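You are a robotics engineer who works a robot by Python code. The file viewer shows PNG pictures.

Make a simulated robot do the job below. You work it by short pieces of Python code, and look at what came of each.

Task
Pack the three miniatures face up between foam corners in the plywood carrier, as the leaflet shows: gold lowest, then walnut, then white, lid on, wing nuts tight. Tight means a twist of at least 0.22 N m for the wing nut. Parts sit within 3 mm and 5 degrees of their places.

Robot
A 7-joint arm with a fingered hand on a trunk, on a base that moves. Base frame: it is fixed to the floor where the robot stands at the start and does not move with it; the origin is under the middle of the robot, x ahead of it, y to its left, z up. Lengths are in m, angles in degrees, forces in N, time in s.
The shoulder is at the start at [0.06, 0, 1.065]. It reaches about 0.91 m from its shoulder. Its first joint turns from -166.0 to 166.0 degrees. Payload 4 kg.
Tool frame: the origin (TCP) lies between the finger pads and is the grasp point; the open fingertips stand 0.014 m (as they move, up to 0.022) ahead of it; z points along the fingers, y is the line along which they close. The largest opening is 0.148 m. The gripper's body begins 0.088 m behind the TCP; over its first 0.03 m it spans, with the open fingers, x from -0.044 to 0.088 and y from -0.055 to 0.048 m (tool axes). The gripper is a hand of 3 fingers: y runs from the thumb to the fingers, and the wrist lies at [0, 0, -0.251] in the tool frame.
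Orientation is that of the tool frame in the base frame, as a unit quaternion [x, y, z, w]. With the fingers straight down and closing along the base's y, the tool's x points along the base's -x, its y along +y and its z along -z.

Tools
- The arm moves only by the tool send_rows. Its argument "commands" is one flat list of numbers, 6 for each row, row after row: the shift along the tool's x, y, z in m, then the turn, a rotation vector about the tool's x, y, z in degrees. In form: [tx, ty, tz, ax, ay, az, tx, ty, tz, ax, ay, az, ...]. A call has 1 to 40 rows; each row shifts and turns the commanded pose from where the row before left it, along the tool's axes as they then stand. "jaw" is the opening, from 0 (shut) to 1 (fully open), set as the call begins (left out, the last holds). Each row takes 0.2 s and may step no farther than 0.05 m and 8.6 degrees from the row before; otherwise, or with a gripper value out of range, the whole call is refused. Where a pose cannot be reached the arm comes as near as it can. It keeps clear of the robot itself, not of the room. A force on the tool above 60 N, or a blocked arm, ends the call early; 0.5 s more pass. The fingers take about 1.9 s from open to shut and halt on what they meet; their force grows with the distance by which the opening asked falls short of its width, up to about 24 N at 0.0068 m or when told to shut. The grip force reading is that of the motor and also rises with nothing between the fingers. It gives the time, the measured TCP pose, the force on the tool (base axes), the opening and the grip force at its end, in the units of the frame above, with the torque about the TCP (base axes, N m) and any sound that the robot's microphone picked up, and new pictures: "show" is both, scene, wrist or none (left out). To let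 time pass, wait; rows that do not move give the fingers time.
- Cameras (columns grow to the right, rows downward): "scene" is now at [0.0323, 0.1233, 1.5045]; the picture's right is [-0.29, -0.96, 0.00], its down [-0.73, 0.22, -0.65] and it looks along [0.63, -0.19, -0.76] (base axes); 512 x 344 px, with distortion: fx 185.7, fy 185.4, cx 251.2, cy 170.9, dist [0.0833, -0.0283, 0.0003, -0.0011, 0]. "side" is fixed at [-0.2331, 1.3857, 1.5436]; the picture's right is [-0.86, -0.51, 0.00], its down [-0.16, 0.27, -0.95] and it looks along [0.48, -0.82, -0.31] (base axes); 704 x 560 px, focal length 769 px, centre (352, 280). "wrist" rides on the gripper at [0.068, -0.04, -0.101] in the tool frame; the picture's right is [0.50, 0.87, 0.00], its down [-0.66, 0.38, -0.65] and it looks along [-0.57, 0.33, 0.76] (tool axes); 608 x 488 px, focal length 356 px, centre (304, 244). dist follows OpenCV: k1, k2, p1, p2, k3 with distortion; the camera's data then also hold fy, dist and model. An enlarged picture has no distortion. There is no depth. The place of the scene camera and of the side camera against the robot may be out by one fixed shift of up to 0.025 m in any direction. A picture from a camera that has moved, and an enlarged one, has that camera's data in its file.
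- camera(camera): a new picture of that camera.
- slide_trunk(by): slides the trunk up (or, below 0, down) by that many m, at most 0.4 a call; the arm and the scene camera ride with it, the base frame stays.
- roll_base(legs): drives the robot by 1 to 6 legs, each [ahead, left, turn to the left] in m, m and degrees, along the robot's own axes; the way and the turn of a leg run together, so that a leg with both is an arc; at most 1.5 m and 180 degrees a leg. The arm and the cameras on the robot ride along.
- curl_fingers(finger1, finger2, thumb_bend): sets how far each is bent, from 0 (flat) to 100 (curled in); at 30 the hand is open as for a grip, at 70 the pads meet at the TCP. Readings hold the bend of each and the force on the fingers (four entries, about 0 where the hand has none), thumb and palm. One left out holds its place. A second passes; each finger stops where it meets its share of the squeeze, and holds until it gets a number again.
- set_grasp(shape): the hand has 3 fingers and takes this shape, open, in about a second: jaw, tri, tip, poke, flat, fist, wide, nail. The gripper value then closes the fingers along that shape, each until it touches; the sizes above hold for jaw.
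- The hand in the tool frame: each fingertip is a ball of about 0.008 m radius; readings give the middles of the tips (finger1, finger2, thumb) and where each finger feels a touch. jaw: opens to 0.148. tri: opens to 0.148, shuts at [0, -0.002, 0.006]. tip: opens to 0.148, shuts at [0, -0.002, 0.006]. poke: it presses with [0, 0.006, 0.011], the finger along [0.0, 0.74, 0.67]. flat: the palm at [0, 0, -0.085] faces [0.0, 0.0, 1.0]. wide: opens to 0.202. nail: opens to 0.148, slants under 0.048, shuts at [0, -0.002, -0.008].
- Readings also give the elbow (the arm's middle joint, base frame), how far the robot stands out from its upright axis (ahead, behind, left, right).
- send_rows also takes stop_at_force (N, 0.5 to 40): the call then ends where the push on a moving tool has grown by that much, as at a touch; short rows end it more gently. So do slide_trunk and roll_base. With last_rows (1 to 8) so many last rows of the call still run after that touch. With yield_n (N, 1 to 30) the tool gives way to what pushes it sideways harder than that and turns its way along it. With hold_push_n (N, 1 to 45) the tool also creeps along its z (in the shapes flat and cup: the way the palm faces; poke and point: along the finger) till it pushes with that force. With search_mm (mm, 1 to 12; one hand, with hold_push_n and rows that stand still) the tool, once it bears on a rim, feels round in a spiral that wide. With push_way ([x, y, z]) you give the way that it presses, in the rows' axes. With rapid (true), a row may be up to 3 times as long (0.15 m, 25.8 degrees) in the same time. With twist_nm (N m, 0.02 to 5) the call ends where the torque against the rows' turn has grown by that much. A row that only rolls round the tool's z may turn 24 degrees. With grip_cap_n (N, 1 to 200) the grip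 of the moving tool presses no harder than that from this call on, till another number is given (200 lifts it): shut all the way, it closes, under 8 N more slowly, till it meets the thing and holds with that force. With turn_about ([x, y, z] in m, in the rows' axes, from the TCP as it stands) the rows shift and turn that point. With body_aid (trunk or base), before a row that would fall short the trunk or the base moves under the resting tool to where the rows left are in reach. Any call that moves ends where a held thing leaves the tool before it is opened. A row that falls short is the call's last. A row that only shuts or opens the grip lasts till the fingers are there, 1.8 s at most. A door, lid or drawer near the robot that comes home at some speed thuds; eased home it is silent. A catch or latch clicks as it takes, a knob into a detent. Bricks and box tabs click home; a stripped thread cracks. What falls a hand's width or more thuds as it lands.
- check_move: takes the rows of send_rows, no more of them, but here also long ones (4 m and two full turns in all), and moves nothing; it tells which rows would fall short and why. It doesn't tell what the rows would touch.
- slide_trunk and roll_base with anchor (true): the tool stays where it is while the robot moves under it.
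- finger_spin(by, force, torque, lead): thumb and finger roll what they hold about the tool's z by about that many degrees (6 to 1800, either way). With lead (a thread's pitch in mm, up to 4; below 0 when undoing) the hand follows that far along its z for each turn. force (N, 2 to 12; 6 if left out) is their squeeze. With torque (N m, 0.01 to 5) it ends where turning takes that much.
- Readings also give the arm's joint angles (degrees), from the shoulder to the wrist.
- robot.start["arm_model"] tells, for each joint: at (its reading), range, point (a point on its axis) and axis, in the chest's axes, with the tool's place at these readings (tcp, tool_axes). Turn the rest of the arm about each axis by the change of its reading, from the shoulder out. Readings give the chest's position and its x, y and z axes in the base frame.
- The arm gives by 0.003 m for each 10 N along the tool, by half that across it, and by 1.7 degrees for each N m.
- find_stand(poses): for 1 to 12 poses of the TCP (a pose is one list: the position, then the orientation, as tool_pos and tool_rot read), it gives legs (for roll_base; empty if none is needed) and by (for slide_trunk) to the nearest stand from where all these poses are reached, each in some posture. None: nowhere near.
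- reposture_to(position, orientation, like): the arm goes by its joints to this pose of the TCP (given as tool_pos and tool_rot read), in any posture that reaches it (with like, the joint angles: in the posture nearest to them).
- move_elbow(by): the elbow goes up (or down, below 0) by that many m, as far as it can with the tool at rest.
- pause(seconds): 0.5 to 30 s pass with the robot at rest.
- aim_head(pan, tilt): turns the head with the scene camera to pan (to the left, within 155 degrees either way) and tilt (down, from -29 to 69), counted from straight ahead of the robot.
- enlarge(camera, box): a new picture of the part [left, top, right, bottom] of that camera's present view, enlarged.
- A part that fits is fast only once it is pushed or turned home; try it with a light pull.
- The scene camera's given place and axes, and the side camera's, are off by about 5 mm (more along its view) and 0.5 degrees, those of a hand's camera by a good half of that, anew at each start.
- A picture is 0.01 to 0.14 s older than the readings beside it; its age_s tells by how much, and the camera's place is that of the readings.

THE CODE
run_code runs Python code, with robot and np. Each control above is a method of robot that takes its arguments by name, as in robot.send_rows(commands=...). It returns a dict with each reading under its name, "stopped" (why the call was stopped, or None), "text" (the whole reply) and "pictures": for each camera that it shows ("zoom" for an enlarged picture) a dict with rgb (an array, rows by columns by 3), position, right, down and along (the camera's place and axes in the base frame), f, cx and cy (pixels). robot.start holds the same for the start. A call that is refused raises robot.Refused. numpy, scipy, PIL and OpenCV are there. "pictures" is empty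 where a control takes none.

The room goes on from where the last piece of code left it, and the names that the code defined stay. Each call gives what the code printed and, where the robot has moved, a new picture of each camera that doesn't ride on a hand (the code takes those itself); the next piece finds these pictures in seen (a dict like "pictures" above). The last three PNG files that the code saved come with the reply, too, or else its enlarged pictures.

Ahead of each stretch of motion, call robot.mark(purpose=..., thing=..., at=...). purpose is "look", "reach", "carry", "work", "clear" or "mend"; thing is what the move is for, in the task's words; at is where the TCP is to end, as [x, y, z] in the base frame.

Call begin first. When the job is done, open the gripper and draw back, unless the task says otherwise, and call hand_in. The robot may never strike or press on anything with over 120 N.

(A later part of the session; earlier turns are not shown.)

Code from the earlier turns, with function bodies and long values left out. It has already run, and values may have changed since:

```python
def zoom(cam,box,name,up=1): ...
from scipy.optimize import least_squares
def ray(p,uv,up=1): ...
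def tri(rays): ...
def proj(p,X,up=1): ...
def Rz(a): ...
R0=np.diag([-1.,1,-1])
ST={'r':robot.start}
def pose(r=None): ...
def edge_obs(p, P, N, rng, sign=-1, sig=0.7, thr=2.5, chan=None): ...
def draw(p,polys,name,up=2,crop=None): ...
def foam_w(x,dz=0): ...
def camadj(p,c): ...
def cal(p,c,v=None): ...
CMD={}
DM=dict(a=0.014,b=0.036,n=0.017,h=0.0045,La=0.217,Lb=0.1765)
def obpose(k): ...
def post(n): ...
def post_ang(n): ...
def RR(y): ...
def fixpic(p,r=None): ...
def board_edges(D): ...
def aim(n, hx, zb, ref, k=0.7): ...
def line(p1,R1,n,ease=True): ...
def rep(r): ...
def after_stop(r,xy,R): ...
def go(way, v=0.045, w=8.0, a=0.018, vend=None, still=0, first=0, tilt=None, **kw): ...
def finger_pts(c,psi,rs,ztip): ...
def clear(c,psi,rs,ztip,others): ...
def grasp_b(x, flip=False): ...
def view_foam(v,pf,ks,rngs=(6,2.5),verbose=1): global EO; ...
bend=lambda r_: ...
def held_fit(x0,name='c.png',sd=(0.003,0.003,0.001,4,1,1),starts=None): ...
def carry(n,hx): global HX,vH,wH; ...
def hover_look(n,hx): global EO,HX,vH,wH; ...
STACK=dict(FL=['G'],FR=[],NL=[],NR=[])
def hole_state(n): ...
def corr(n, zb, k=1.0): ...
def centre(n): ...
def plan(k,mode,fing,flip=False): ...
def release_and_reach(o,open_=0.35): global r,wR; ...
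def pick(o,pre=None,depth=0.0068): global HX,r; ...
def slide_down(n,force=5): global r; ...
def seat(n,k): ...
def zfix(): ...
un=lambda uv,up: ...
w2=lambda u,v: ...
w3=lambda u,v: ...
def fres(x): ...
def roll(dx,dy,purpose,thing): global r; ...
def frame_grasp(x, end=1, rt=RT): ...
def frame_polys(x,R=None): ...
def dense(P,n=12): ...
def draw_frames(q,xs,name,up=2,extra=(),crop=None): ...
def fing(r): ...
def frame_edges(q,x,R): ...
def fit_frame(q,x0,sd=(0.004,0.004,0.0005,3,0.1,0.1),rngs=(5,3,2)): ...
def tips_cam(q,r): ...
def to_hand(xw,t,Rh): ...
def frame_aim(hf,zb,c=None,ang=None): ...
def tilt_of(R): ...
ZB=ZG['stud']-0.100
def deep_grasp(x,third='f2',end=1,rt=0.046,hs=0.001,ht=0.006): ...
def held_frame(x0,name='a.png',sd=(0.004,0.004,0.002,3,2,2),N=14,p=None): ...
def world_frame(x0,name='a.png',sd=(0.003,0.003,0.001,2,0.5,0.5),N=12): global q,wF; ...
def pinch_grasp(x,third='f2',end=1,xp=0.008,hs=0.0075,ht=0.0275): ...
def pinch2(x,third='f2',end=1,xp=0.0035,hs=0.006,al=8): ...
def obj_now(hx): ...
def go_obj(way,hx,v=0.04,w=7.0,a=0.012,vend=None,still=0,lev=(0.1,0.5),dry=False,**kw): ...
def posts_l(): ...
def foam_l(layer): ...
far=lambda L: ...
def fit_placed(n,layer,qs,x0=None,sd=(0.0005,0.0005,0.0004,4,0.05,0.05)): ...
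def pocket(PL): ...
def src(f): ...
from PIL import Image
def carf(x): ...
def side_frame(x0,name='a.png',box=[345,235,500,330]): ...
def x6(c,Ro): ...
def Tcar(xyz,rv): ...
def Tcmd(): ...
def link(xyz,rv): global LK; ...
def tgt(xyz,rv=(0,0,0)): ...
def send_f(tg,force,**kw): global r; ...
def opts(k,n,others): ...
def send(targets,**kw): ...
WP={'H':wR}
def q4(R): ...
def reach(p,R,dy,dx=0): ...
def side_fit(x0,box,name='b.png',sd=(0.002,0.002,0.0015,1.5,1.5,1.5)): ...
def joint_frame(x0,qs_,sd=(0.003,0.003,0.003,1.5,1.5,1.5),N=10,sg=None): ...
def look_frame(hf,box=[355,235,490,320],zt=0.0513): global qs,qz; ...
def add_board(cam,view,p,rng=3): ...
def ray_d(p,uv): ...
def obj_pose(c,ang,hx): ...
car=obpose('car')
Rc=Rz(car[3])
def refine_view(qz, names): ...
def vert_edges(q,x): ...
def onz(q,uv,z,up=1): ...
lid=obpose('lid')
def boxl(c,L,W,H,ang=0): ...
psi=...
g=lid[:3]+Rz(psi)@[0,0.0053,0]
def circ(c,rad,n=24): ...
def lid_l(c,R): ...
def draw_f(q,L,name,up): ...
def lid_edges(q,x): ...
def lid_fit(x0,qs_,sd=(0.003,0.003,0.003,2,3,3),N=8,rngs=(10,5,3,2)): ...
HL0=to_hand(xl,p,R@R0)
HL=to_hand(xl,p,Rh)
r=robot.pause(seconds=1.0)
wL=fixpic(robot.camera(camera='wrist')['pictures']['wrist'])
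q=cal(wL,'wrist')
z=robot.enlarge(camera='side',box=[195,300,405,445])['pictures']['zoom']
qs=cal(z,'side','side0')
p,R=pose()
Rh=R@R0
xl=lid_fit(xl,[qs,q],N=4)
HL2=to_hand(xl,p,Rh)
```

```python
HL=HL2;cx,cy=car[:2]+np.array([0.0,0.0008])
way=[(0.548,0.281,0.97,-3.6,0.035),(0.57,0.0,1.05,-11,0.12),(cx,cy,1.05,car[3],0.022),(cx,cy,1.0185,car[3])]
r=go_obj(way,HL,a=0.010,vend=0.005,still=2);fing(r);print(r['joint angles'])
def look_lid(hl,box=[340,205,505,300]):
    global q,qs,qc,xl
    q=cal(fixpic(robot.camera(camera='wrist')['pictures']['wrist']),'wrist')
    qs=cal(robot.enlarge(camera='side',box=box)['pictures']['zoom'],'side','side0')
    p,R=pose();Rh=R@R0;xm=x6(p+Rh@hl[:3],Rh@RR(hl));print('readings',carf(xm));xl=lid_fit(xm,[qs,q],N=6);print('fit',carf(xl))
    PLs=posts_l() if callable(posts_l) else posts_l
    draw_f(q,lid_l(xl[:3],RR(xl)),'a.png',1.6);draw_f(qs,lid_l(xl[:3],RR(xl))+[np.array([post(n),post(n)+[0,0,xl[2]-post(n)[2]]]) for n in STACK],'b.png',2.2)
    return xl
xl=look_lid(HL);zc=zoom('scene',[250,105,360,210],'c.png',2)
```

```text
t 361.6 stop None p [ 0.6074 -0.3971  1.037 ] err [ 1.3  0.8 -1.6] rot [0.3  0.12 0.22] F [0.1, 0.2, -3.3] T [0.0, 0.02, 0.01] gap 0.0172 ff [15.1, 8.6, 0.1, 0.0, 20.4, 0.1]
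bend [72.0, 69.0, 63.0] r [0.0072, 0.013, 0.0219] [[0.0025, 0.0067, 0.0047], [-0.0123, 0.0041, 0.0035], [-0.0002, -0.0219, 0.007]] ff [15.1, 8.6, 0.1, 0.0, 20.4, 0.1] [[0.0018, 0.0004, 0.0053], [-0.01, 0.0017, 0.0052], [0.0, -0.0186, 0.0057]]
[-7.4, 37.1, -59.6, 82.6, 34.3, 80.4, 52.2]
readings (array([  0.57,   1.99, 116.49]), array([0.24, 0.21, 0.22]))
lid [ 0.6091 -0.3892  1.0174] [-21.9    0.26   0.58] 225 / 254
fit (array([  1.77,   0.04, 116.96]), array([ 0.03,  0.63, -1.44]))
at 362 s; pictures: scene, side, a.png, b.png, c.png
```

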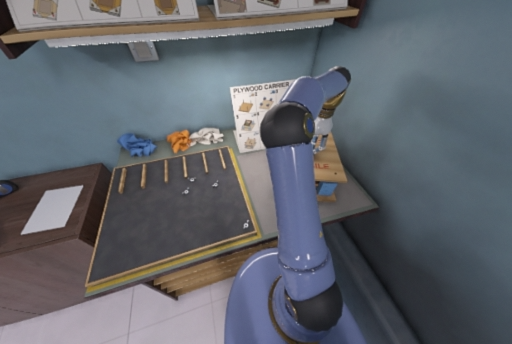

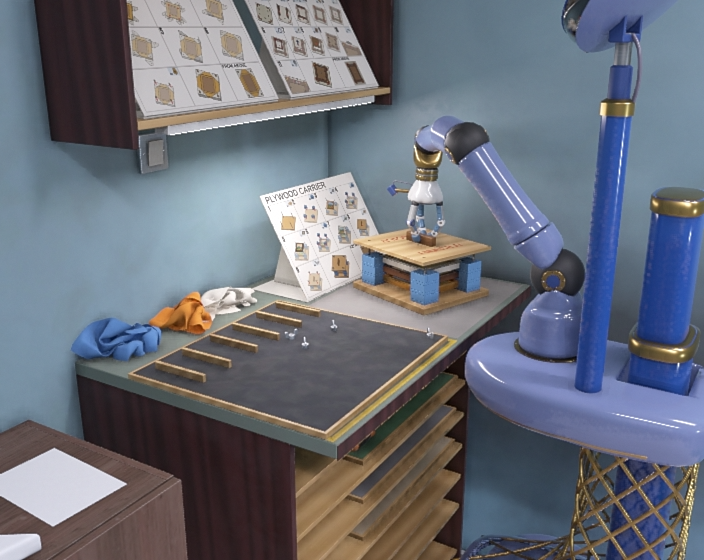

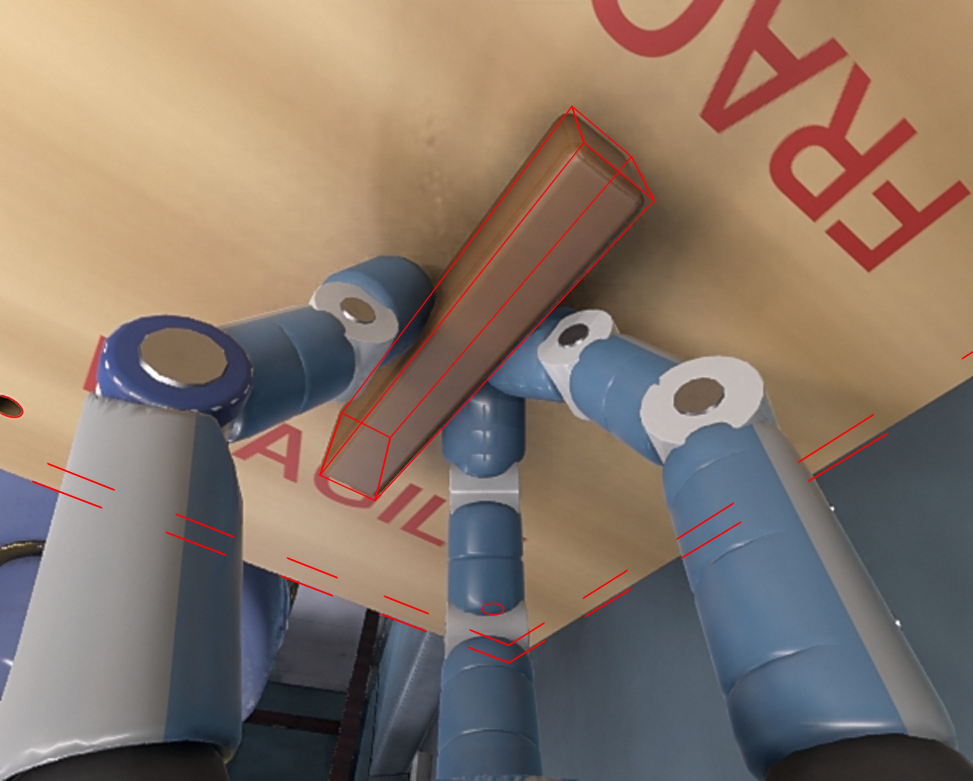

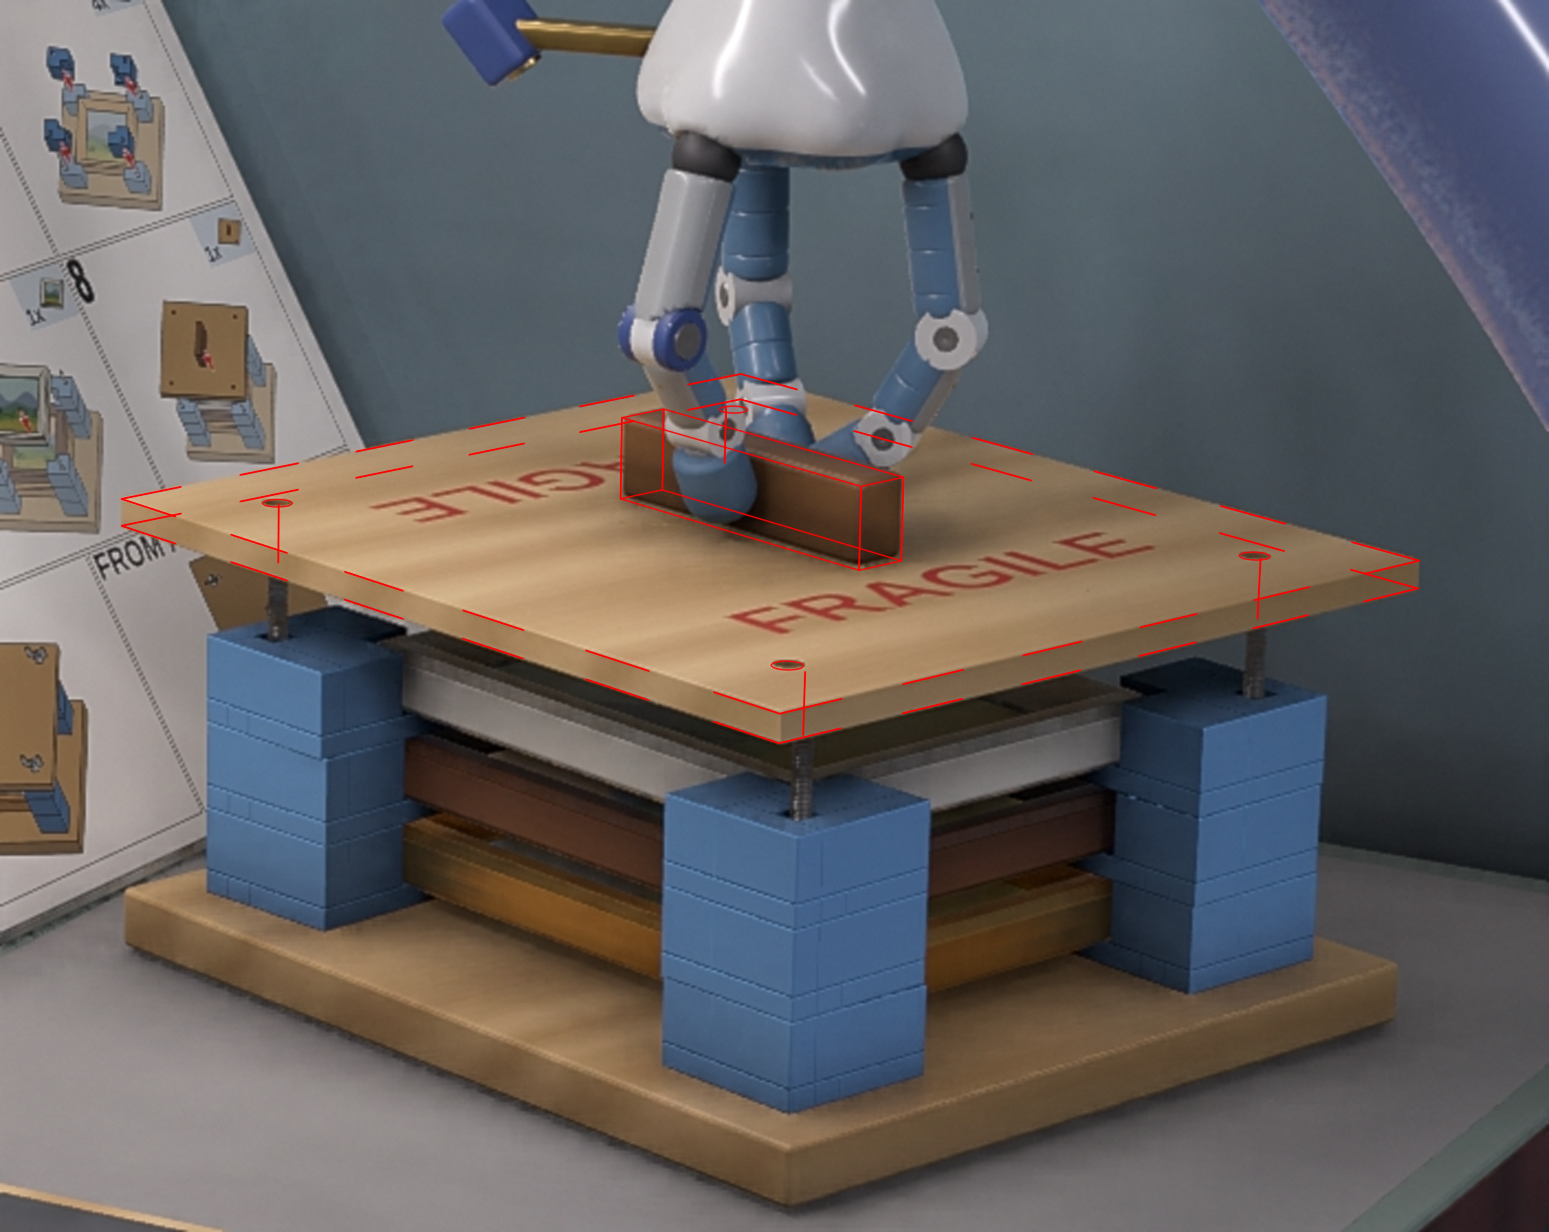

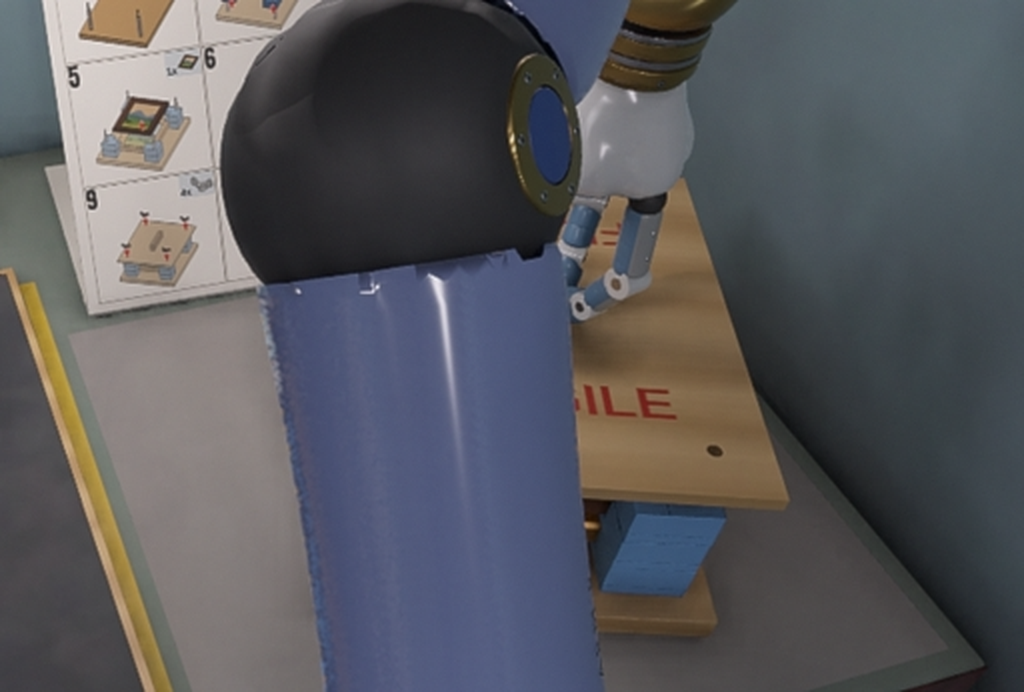

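```python
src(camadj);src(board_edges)
def scene_view(box=[300,135,360,210],name='c.png'):
    z=robot.enlarge(camera='scene',box=box)['pictures']['zoom'];q0=cal(z,'scene');x=obpose('car');R=Rz(x[3])
    hl,hw=0.108+DM['mb'],0.088+DM['mb'];zb=-DM['Hs']
    E=[[-hl,y_,zb-0.012,-1,0,0] for y_ in np.linspace(-hw+0.004,-hw+0.06,16)]+[[-hl,y_,zb,-1,0,0] for y_ in np.linspace(-hw+0.004,-hw+0.06,16)]+[[x_,-hw,zb,0,-1,0] for x_ in np.linspace(-hl+0.003,-hl+0.05,16)]
    E=np.array(E);P=E[:,:3]@R.T+x[:3];N=E[:,3:]@R.T
    L=[P[:16][[0,-1]],P[16:32][[0,-1]],P[32:][[0,-1]]]
    for k in (0,1,2,3): L.append(foam_w(np.r_[post('NR')[:2],ZB+0.0258*k,post_ang('NR'),0,0]))
    draw(q0,L,name,2);return q0
qc=scene_view()
```

```text
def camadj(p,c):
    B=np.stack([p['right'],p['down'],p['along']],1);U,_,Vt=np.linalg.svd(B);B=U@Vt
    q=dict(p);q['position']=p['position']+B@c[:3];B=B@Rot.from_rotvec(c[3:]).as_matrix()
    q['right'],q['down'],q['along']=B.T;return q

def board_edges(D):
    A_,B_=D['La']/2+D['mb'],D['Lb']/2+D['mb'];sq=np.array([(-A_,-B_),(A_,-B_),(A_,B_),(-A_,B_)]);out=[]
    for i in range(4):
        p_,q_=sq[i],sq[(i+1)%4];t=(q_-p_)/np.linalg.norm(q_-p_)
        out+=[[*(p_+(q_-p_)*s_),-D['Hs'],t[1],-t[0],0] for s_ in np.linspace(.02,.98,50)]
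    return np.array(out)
at 362 s; pictures: c.png
```

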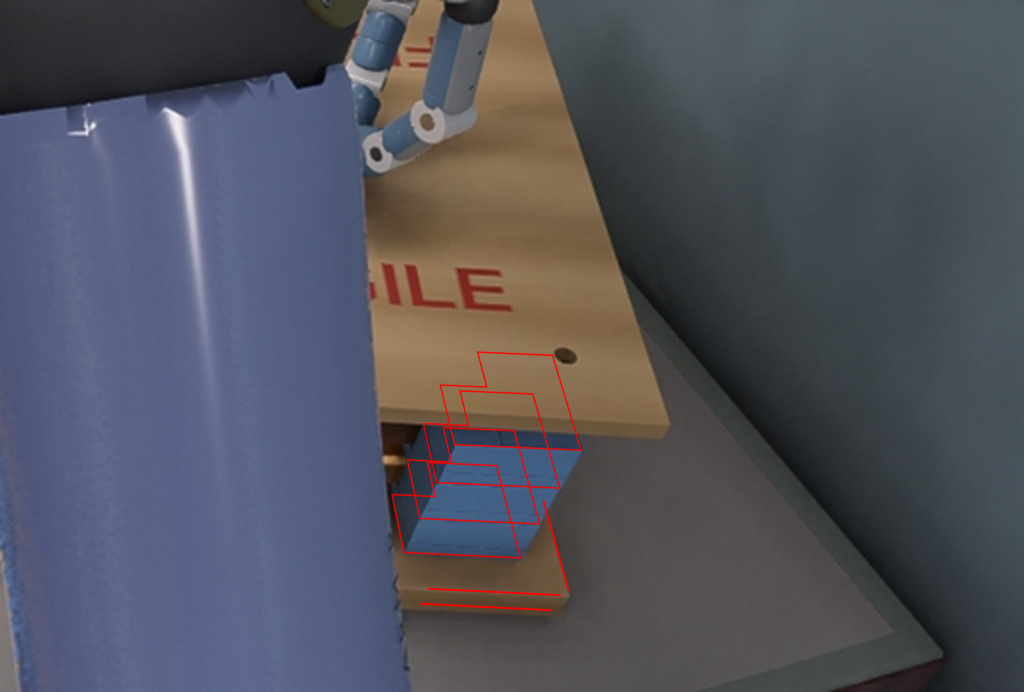

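```python
xl=lid_fit(xl,[qs,q,qc],N=4,rngs=(5,3,2));print(carf(xl))
xl2=lid_fit(xl,[qs,qc],N=4,rngs=(5,3,2));print(carf(xl2))
draw_f(qc,lid_l(xl2[:3],RR(xl2)),'c.png',2)
```

```text
lid [ 0.6093 -0.3897  1.0173] [-21.78   0.25   0.57] 300 / 318
(array([  2.06,  -0.36, 116.85]), array([ 0.03,  0.62, -1.32]))
lid [ 0.6092 -0.3897  1.0173] [-21.79   0.24   0.58] 282 / 291
(array([  2.05,  -0.38, 116.85]), array([ 0.02,  0.63, -1.33]))
at 362 s; pictures: c.png
```

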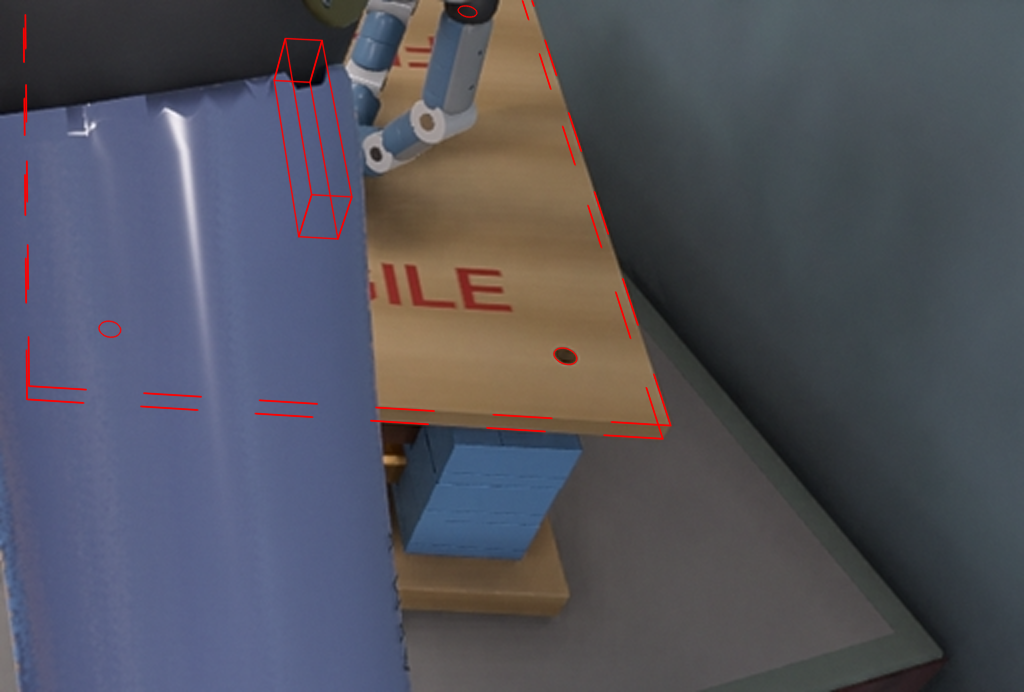

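```python
link((2.05,-0.37,116.85),(0.02,0.63,-1.33))
tg=[tgt((1.5,-0.25,116),(0,0.45,-1.0)),tgt((0.6,-0.1,114),(0,0.15,-0.4)),tgt((0,0,111.8)),tgt((0,0,110.8))];r=send(tg+tg[-1:]*2);rep(r)
def look_lid3(x0):
    global qs,qc
    qs=cal(robot.enlarge(camera='side',box=[340,205,505,300])['pictures']['zoom'],'side','side0');qc=cal(robot.enlarge(camera='scene',box=[300,135,360,210])['pictures']['zoom'],'scene')
    x=lid_fit(x0,[qs,qc],N=6);print(carf(x))
    print('hole - stud mm',{n:np.round((x[:3]+RR(x)@[sx*.108,sy*.088,-0.008]-post(n))@Rc*1000,1).tolist() for n,sx,sy in(('FL',1,1),('FR',1,-1),('NL',-1,1),('NR',-1,-1))})
    draw_f(qs,lid_l(x[:3],RR(x))+[np.array([post(n),post(n)+[0,0,x[2]-post(n)[2]]]) for n in STACK],'b.png',2.2);draw_f(qc,lid_l(x[:3],RR(x)),'c.png',2);return x
T=Tcar((0,0,110.8),(0,0,0));xl=look_lid3(x6(T[:3,3],T[:3,:3]))
```

```text
t 362.9 stop None p [ 0.6055 -0.3976  1.0316] err [ 1.2 -0.8 -1. ] rot [0.09 0.04 0.15] F [0.4, 0.5, -4.5] T [-0.03, 0.04, 0.0] gap 0.0172 ff [15.1, 8.5, 0.1, 0.0, 20.5, 0.1]
lid [ 0.6072 -0.3891  1.0117] [-20.41  -0.12  -0.12] 284 / 303
(array([ -0.12,  -0.53, 111.28]), array([-0.07, -0.15,  0.04]))
hole - stud mm {'FL': [-0.2, -0.6, 4.1], 'FR': [-0.1, -0.4, 4.3], 'NL': [-0.1, -0.7, 3.5], 'NR': [0.0, -0.5, 3.7]}
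at 363 s; pictures: scene, side, b.png, c.png
```

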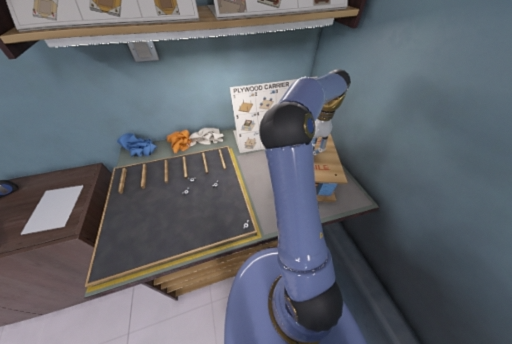

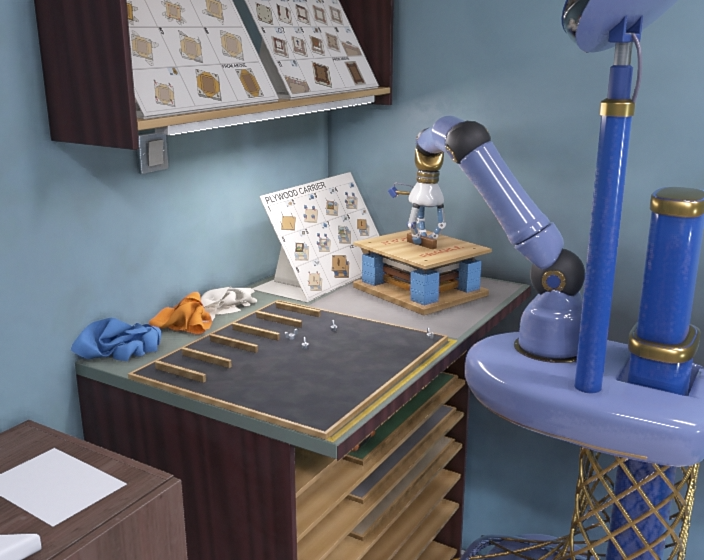

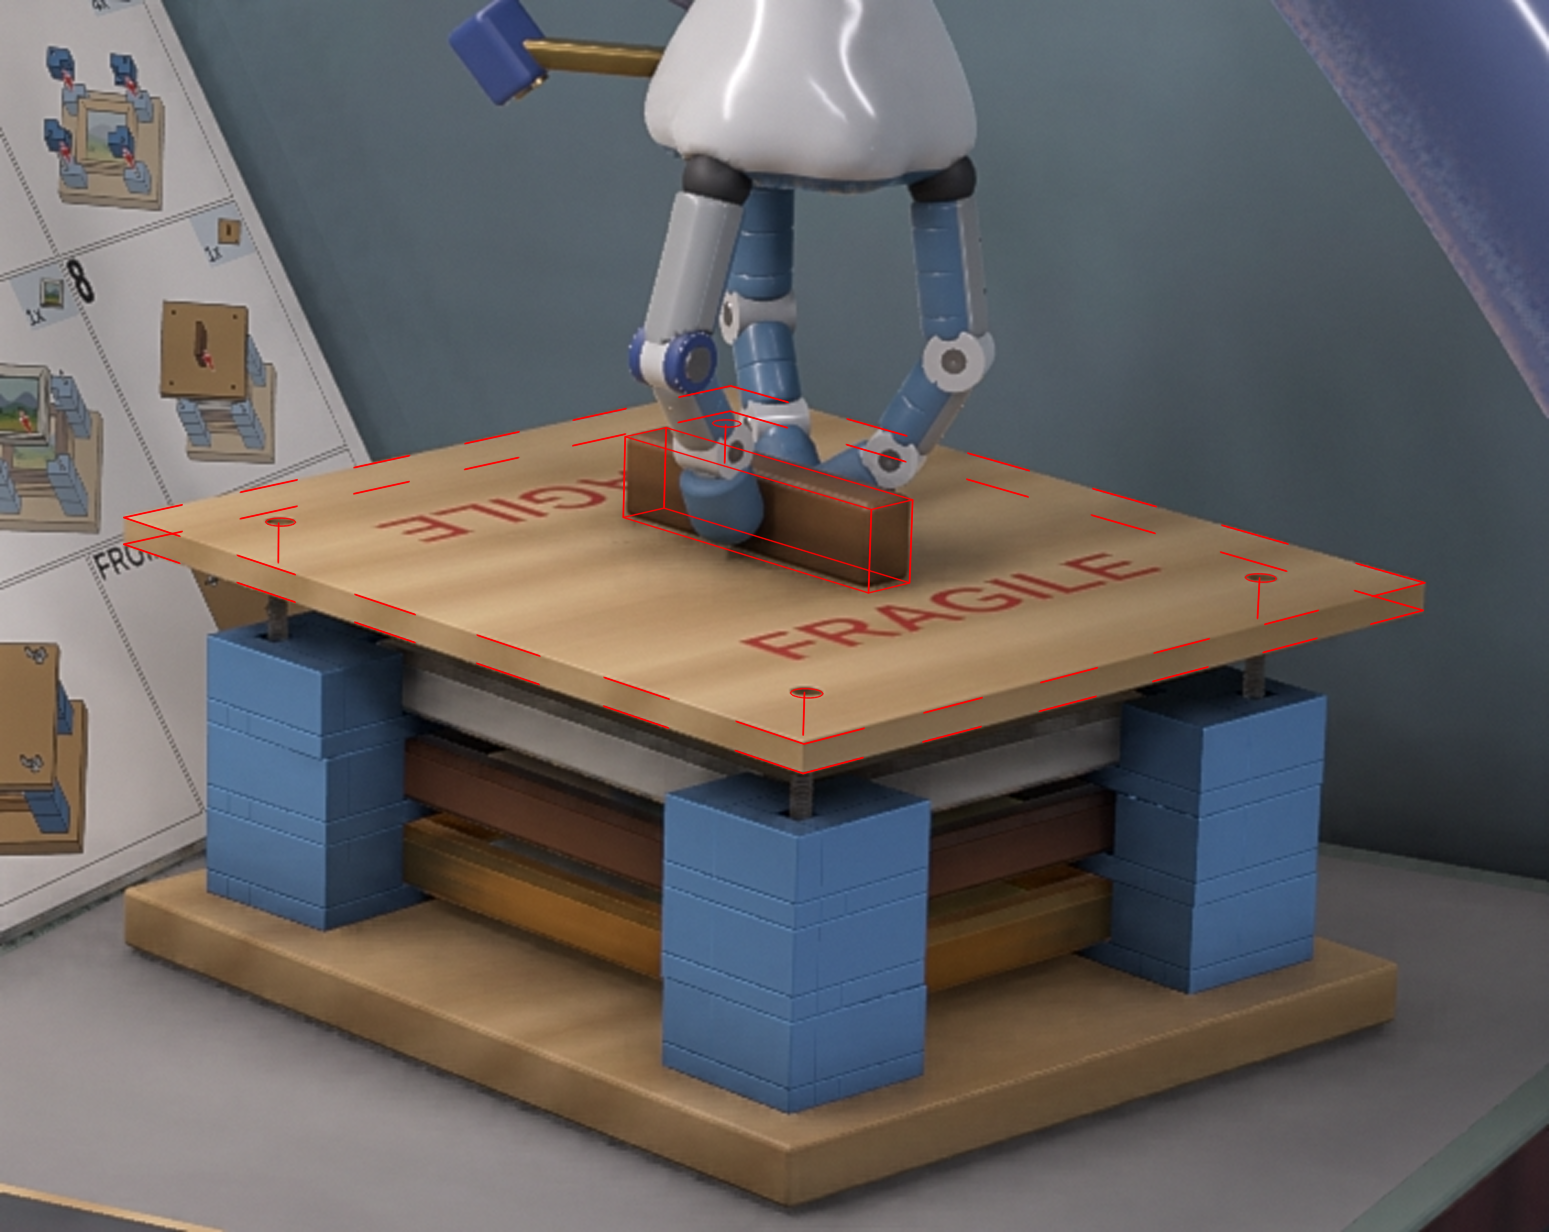

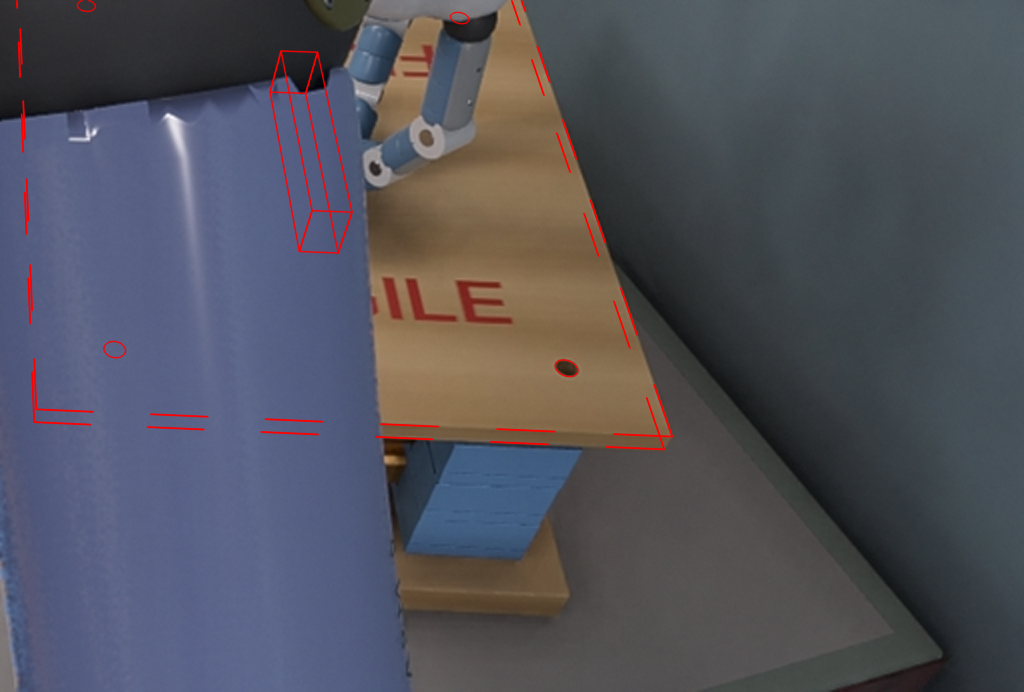

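```python
link((-0.3,-0.7,111.3),(-0.07,-0.15,0.04))
tg=[tgt((0,-0.2,z_)) for z_ in (109.5,107,104,100,95,90.5,87.5,85.5,84)]
r=send_f(tg,6.5);fing(r)
T=Tcar((0,0,85.5+(r['tool_pos'][2]-tg[-1][0][2])*1000*0.7),(0,0,0));xl=look_lid3(x6(T[:3,3],T[:3,:3]))
```

```text
t 365.8 stop stopped in row 9: the force on the tool changed by as much as was asked; the commanded pose now lies on the row's line, as far along as the tool got p [ 0.6024 -0.3995  1.0203] err [-2.4 -3.   0. ] rot [-0.04 -0.19  0.08] F [-4.1, -8.8, 22.6] T [-0.35, -0.16, -0.08] gap 0.0053 ff [0.0, 0.1, 0.0, 0.0, 0.0, 0.1]
bend [82.0, 73.0, 69.0] r [0.0154, 0.0069, 0.0051] [[-0.0142, -0.006, -0.0082], [-0.0019, 0.0066, -0.0002], [0.0007, -0.0051, 0.0004]] ff [0.0, 0.1, 0.0, 0.0, 0.0, 0.1] None
lid [ 0.6005 -0.3766  0.9983] [-20.78  -0.28   0.36] 135 / 164
(array([-10.67,   8.81,  97.86]), array([-0.39,  0.24, -0.33]))
hole - stud mm {'FL': [-10.3, 8.0, -10.5], 'FR': [-11.3, 8.2, -9.3], 'NL': [-10.1, 9.3, -9.7], 'NR': [-11.1, 9.5, -8.5]}
at 367 s; pictures: scene, side, b.png, c.png
```

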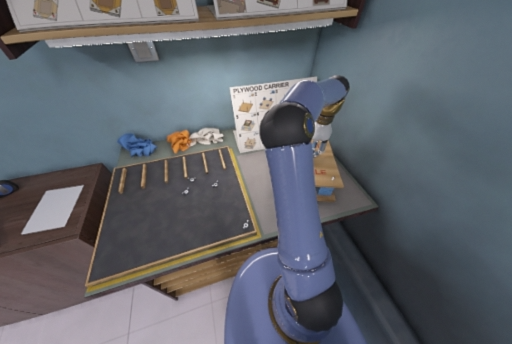

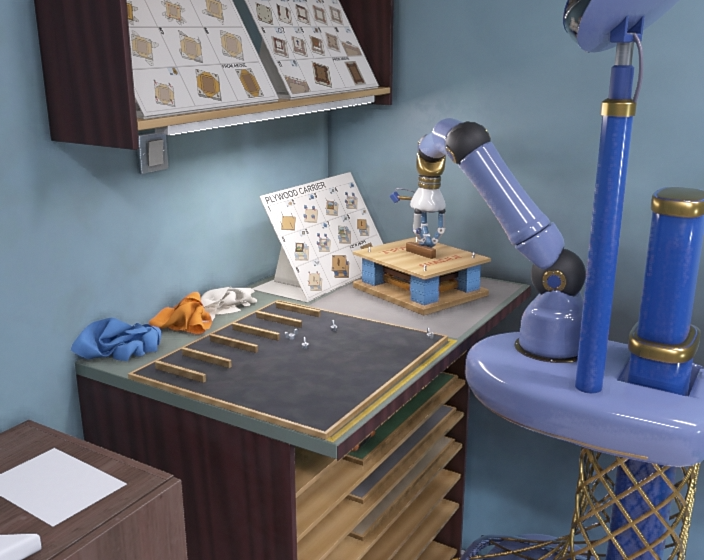

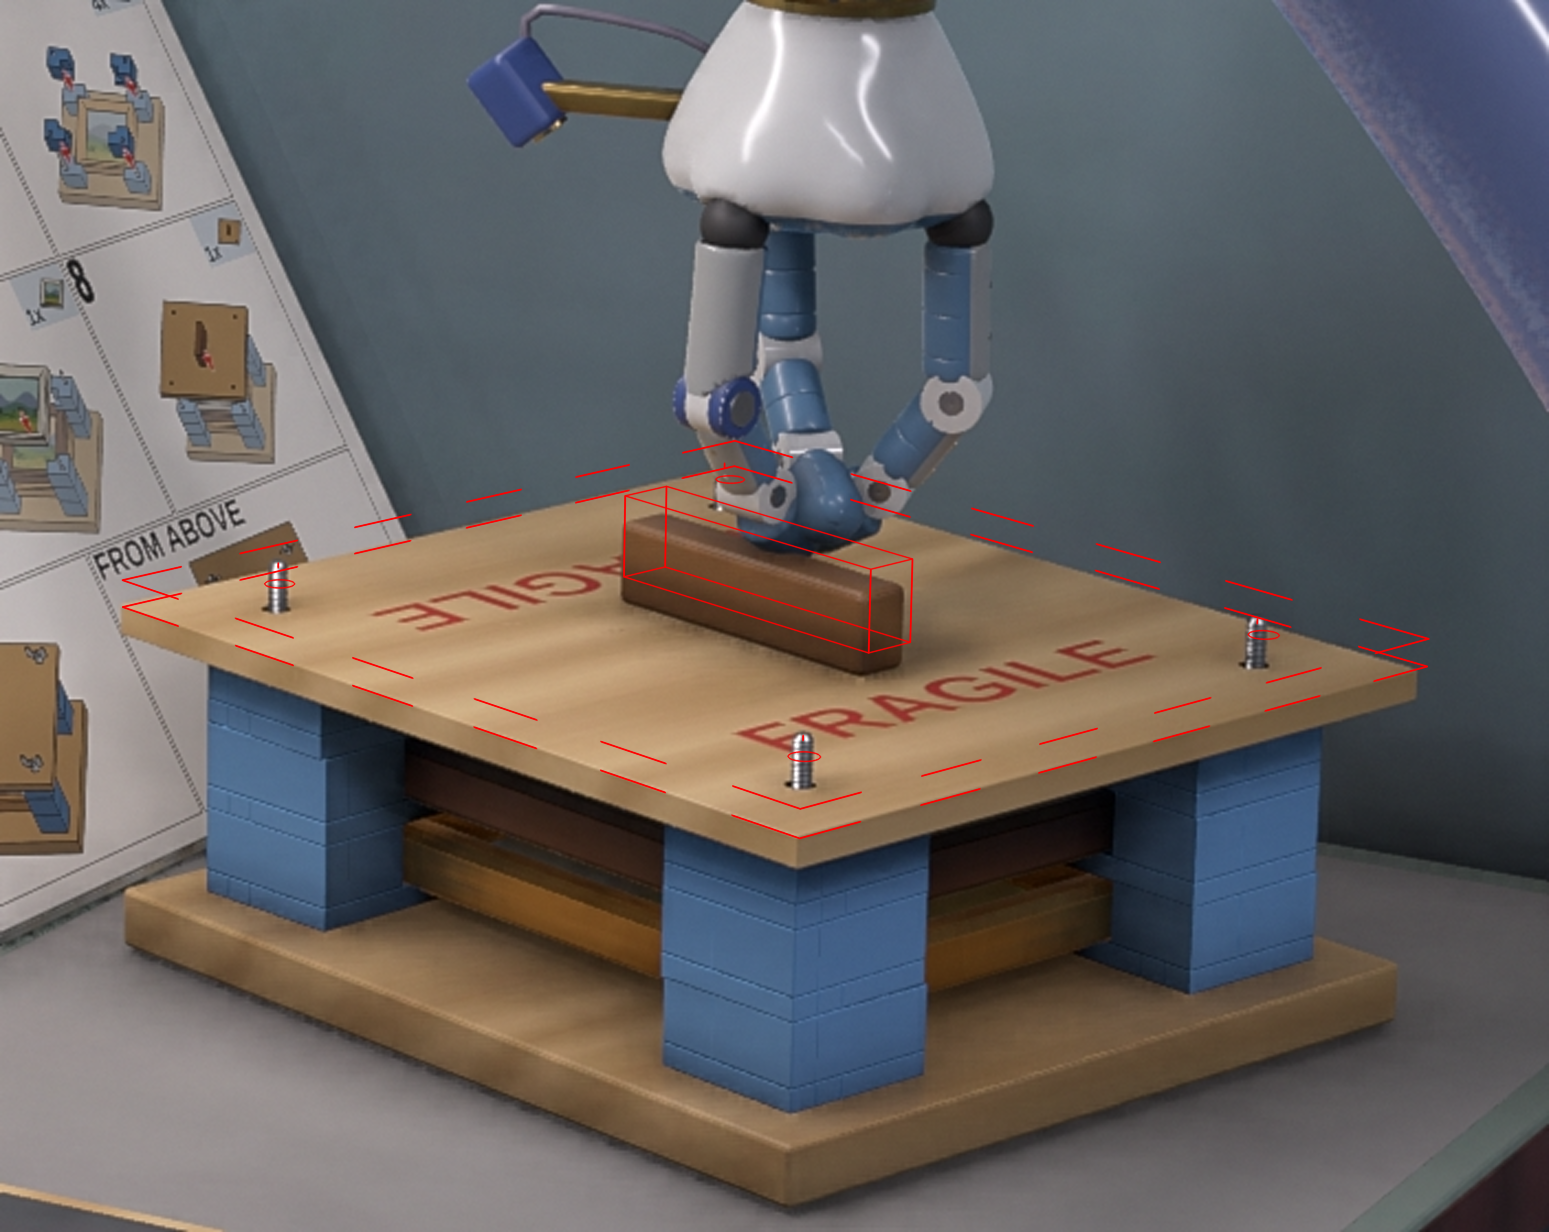

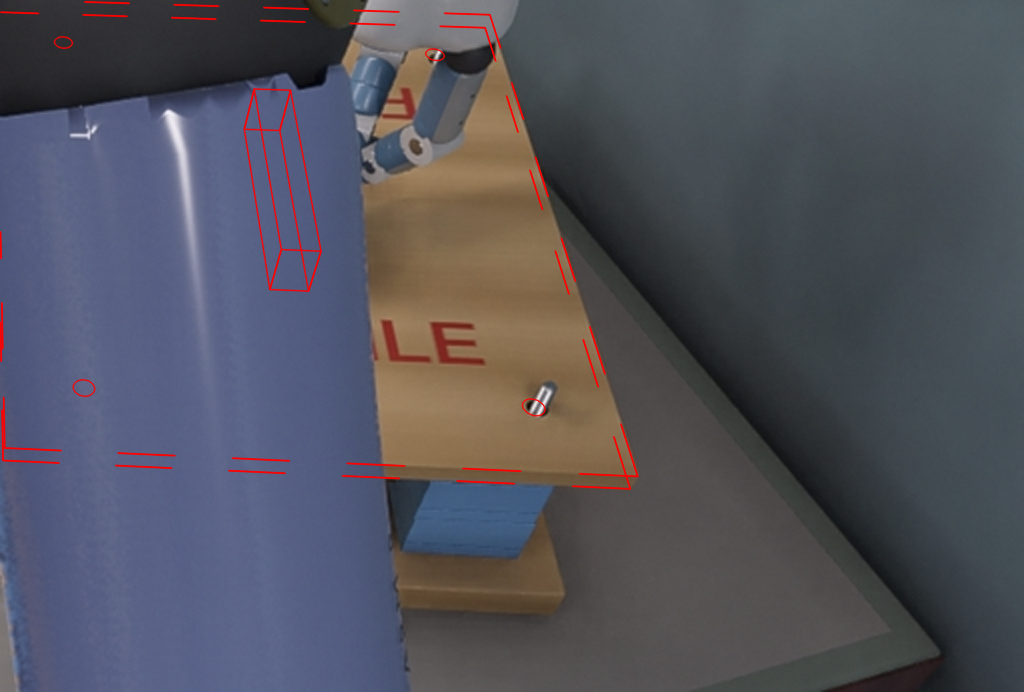

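```python
zn=zoom('side',[280,322,320,352],'a.png',1.8)
im=[Image.fromarray(np.asarray(WP['H']['rgb'])).crop((130,55,250,145)).resize((840,630),Image.LANCZOS),Image.fromarray(np.asarray(WP['J']['rgb'])).crop((120,5,240,135)).resize((600,650),Image.LANCZOS)]
W_=Image.new('RGB',(1440,650));W_.paste(im[0],(0,0));W_.paste(im[1],(840,0));W_.save('b.png')
zt=zoom('side',[412,255,440,280],'c.png',1.5)
T=Tcar((0,0,85.3),(0,0,0));xl=lid_fit(x6(T[:3,3],T[:3,:3]),[qs,qc],N=4);print(carf(xl))
```

```text
lid [ 0.6067 -0.3861  0.9867] [-20.45  -0.18   0.04] 262 / 293
(array([-1.58,  2.14, 86.26]), array([-0.18, -0.03,  0.  ]))
at 367 s; pictures: a.png, b.png, c.png
```

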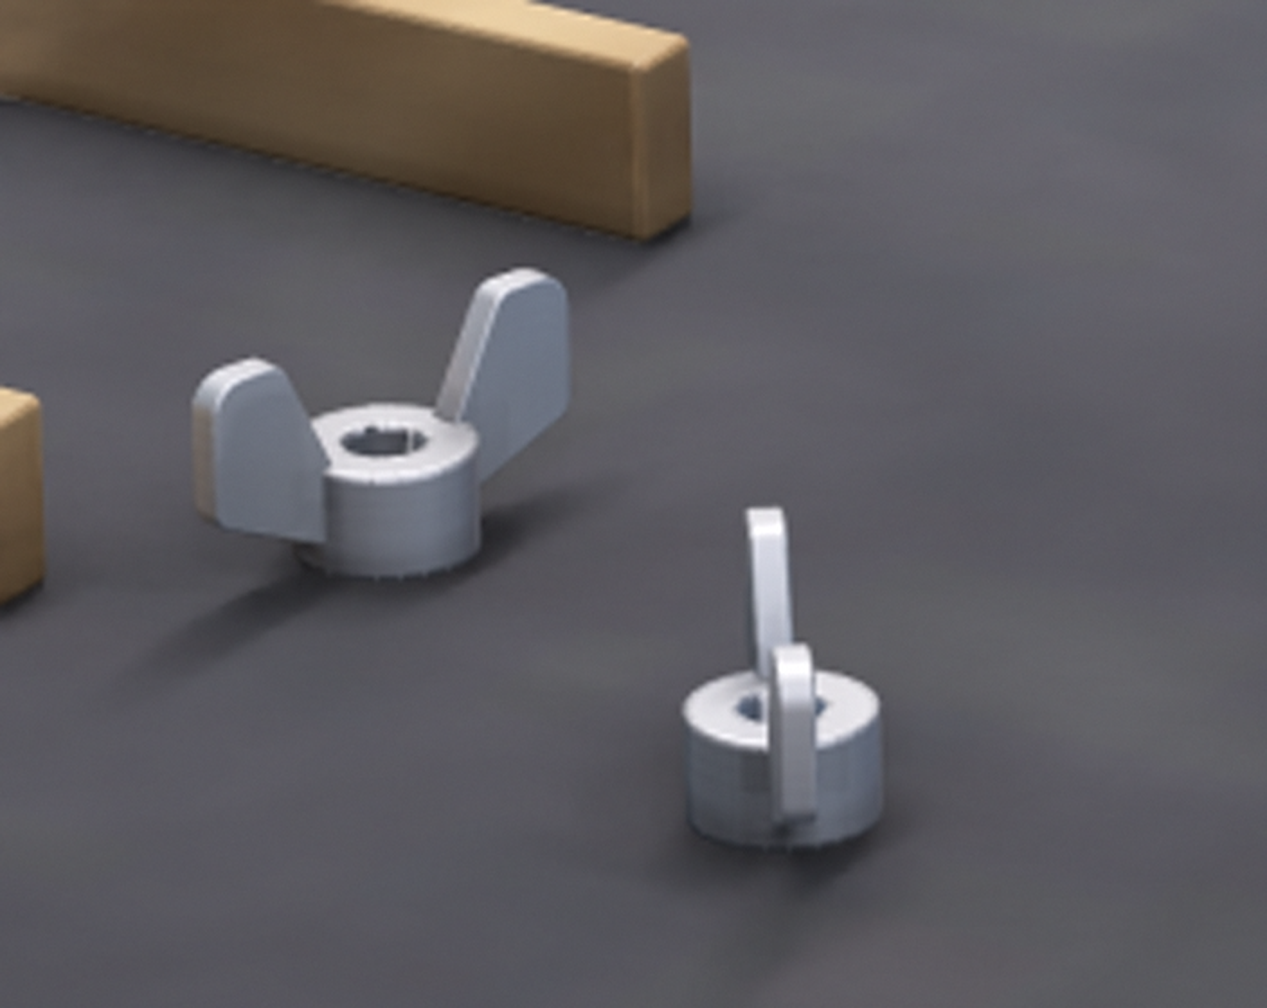

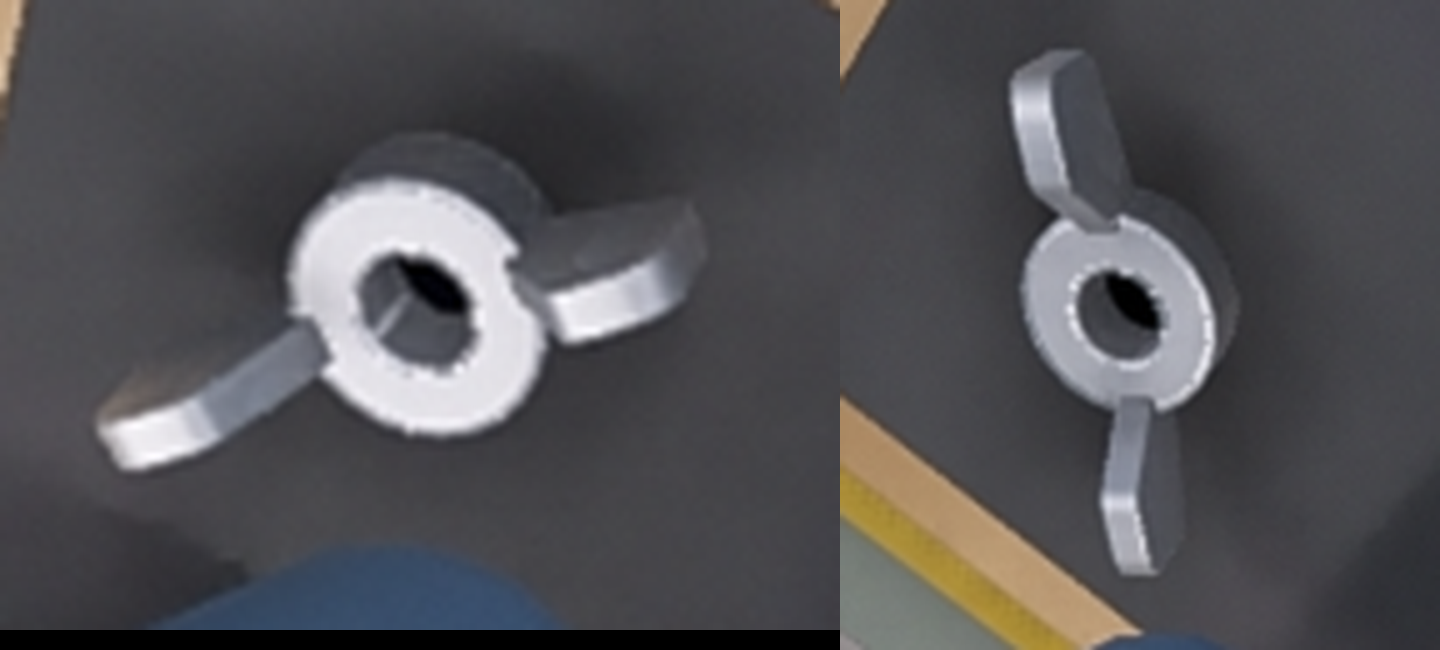

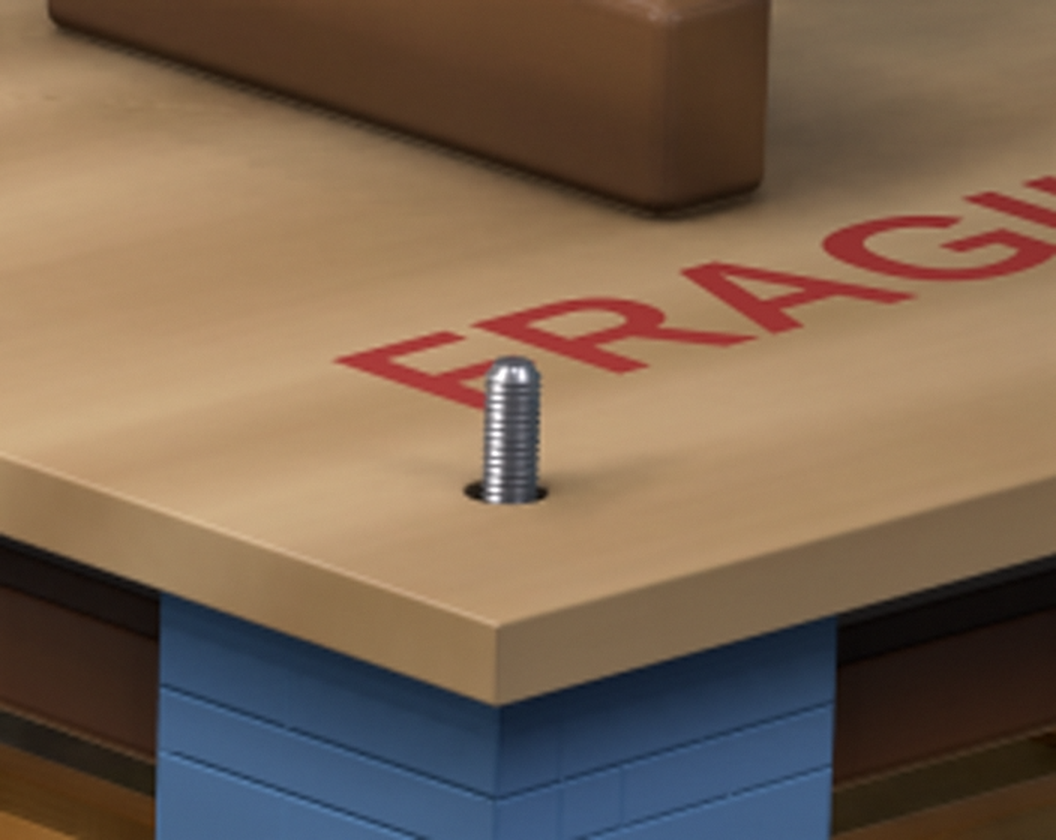

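```python
ZT=0.8922
NM=dict(rh=0.0068,hh=0.0074,ri=0.003,t=0.0013,wing=[(0.0066,0.0015),(0.0175,0.0065),(0.0175,0.015),(0.016,0.0175),(0.0115,0.0175),(0.0058,0.0074)])
def nut_l(x):
    x=np.r_[x,0,0][:6];L=[circ([0,0,NM['hh']],NM['rh']),circ([0,0,0],NM['rh']),circ([0,0,NM['hh']],NM['ri'])]
    for s in(-1,1):
        for t in(-1,1): L.append(np.array([(s*a,t*NM['t'],b) for a,b in NM['wing']]))
    return [P@RR(x).T+x[:3] for P in L]
def crop_draw(q,L,c,half,up):
    uv=proj(q,np.array([c]))[0];x0,y0=int(uv[0]-half),int(uv[1]-half);im=Image.fromarray(np.asarray(q['rgb']).astype(np.uint8)).crop((x0,y0,x0+2*half,y0+2*half)).resize((int(2*half*up),)*2,Image.LANCZOS)
    from PIL import ImageDraw;d=ImageDraw.Draw(im)
    for P in L:
        u=(proj(q,P)+0.5-[x0,y0])*up;d.line([tuple(v) for v in np.r_[u,u[:1]]],fill=(255,0,0),width=1)
    return im
def sheet(ims,name):
    W_=Image.new('RGB',(sum(i.width for i in ims),max(i.height for i in ims)));x=0
    for i in ims: W_.paste(i,(x,0));x+=i.width
    W_.save(name)
qH=cal(WP['H'],'wrist','r7');qJ=cal(WP['J'],'wrist','r17')
c4,e=tri([ray(qH,(130+417/7-0.5,55+308/7-0.5)),ray(qJ,(120+278/5-0.5,5+315/5-0.5))]);print(c4,e)
wa,e=tri([ray(qH,(130+150/7-0.5,55+440/7-0.5)),ray(qJ,(120+290/5-0.5,5+535/5-0.5))]);wb,e2=tri([ray(qH,(130+605/7-0.5,55+305/7-0.5)),ray(qJ,(120+195/5-0.5,5+130/5-0.5))]);print(wa-c4,wb-c4,e,e2)
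a4=np.degrees(np.arctan2(*(wa-wb)[[1,0]]));NUT={4:np.r_[c4[:2],ZT,a4]}
qn=cal(zn,'side','side0');c1=onz(qn,(384,441),ZT+0.0074,1.8);c2=onz(qn,(783,708),ZT+0.0074,1.8)
w1=onz(qn,(237,368),ZT+0.0175,1.8)-onz(qn,(522,275),ZT+0.0175,1.8);w2=onz(qn,(792,655),ZT+0.0175,1.8)-onz(qn,(766,517),ZT+0.0175,1.8);print(np.linalg.norm(w1),np.linalg.norm(w2))
NUT[1]=np.r_[c1[:2],ZT,np.degrees(np.arctan2(w1[1],w1[0]))];NUT[2]=np.r_[c2[:2],ZT,np.degrees(np.arctan2(w2[1],w2[0]))];print(NUT)
sheet([crop_draw(qH,nut_l(NUT[4]),c4,55,7),crop_draw(qJ,nut_l(NUT[4]),c4,65,6)],'a.png');draw(qn,nut_l(NUT[1])+nut_l(NUT[2]),'b.png',1.8)
```

```text
[ 0.4346 -0.0849  0.9008] [np.float64(4.679195050289318e-06), np.float64(4.679195050238633e-06)]
[ 0.0102 -0.0099  0.0097] [-0.0101  0.0103  0.0104] [np.float64(0.00021846649816752294), np.float64(0.00021846649816754094)] [np.float64(0.00029079065999136096), np.float64(0.0002907906599912967)]
0.02860819982725939 0.027473407147922443
{4: array([  0.4346,  -0.0849,   0.8922, -44.9991]), 1: array([ 0.7049,  0.0773,  0.8922, 73.5523]), 2: array([  0.6477,   0.1059,   0.8922, 128.1333])}
at 367 s; pictures: a.png, b.png
```

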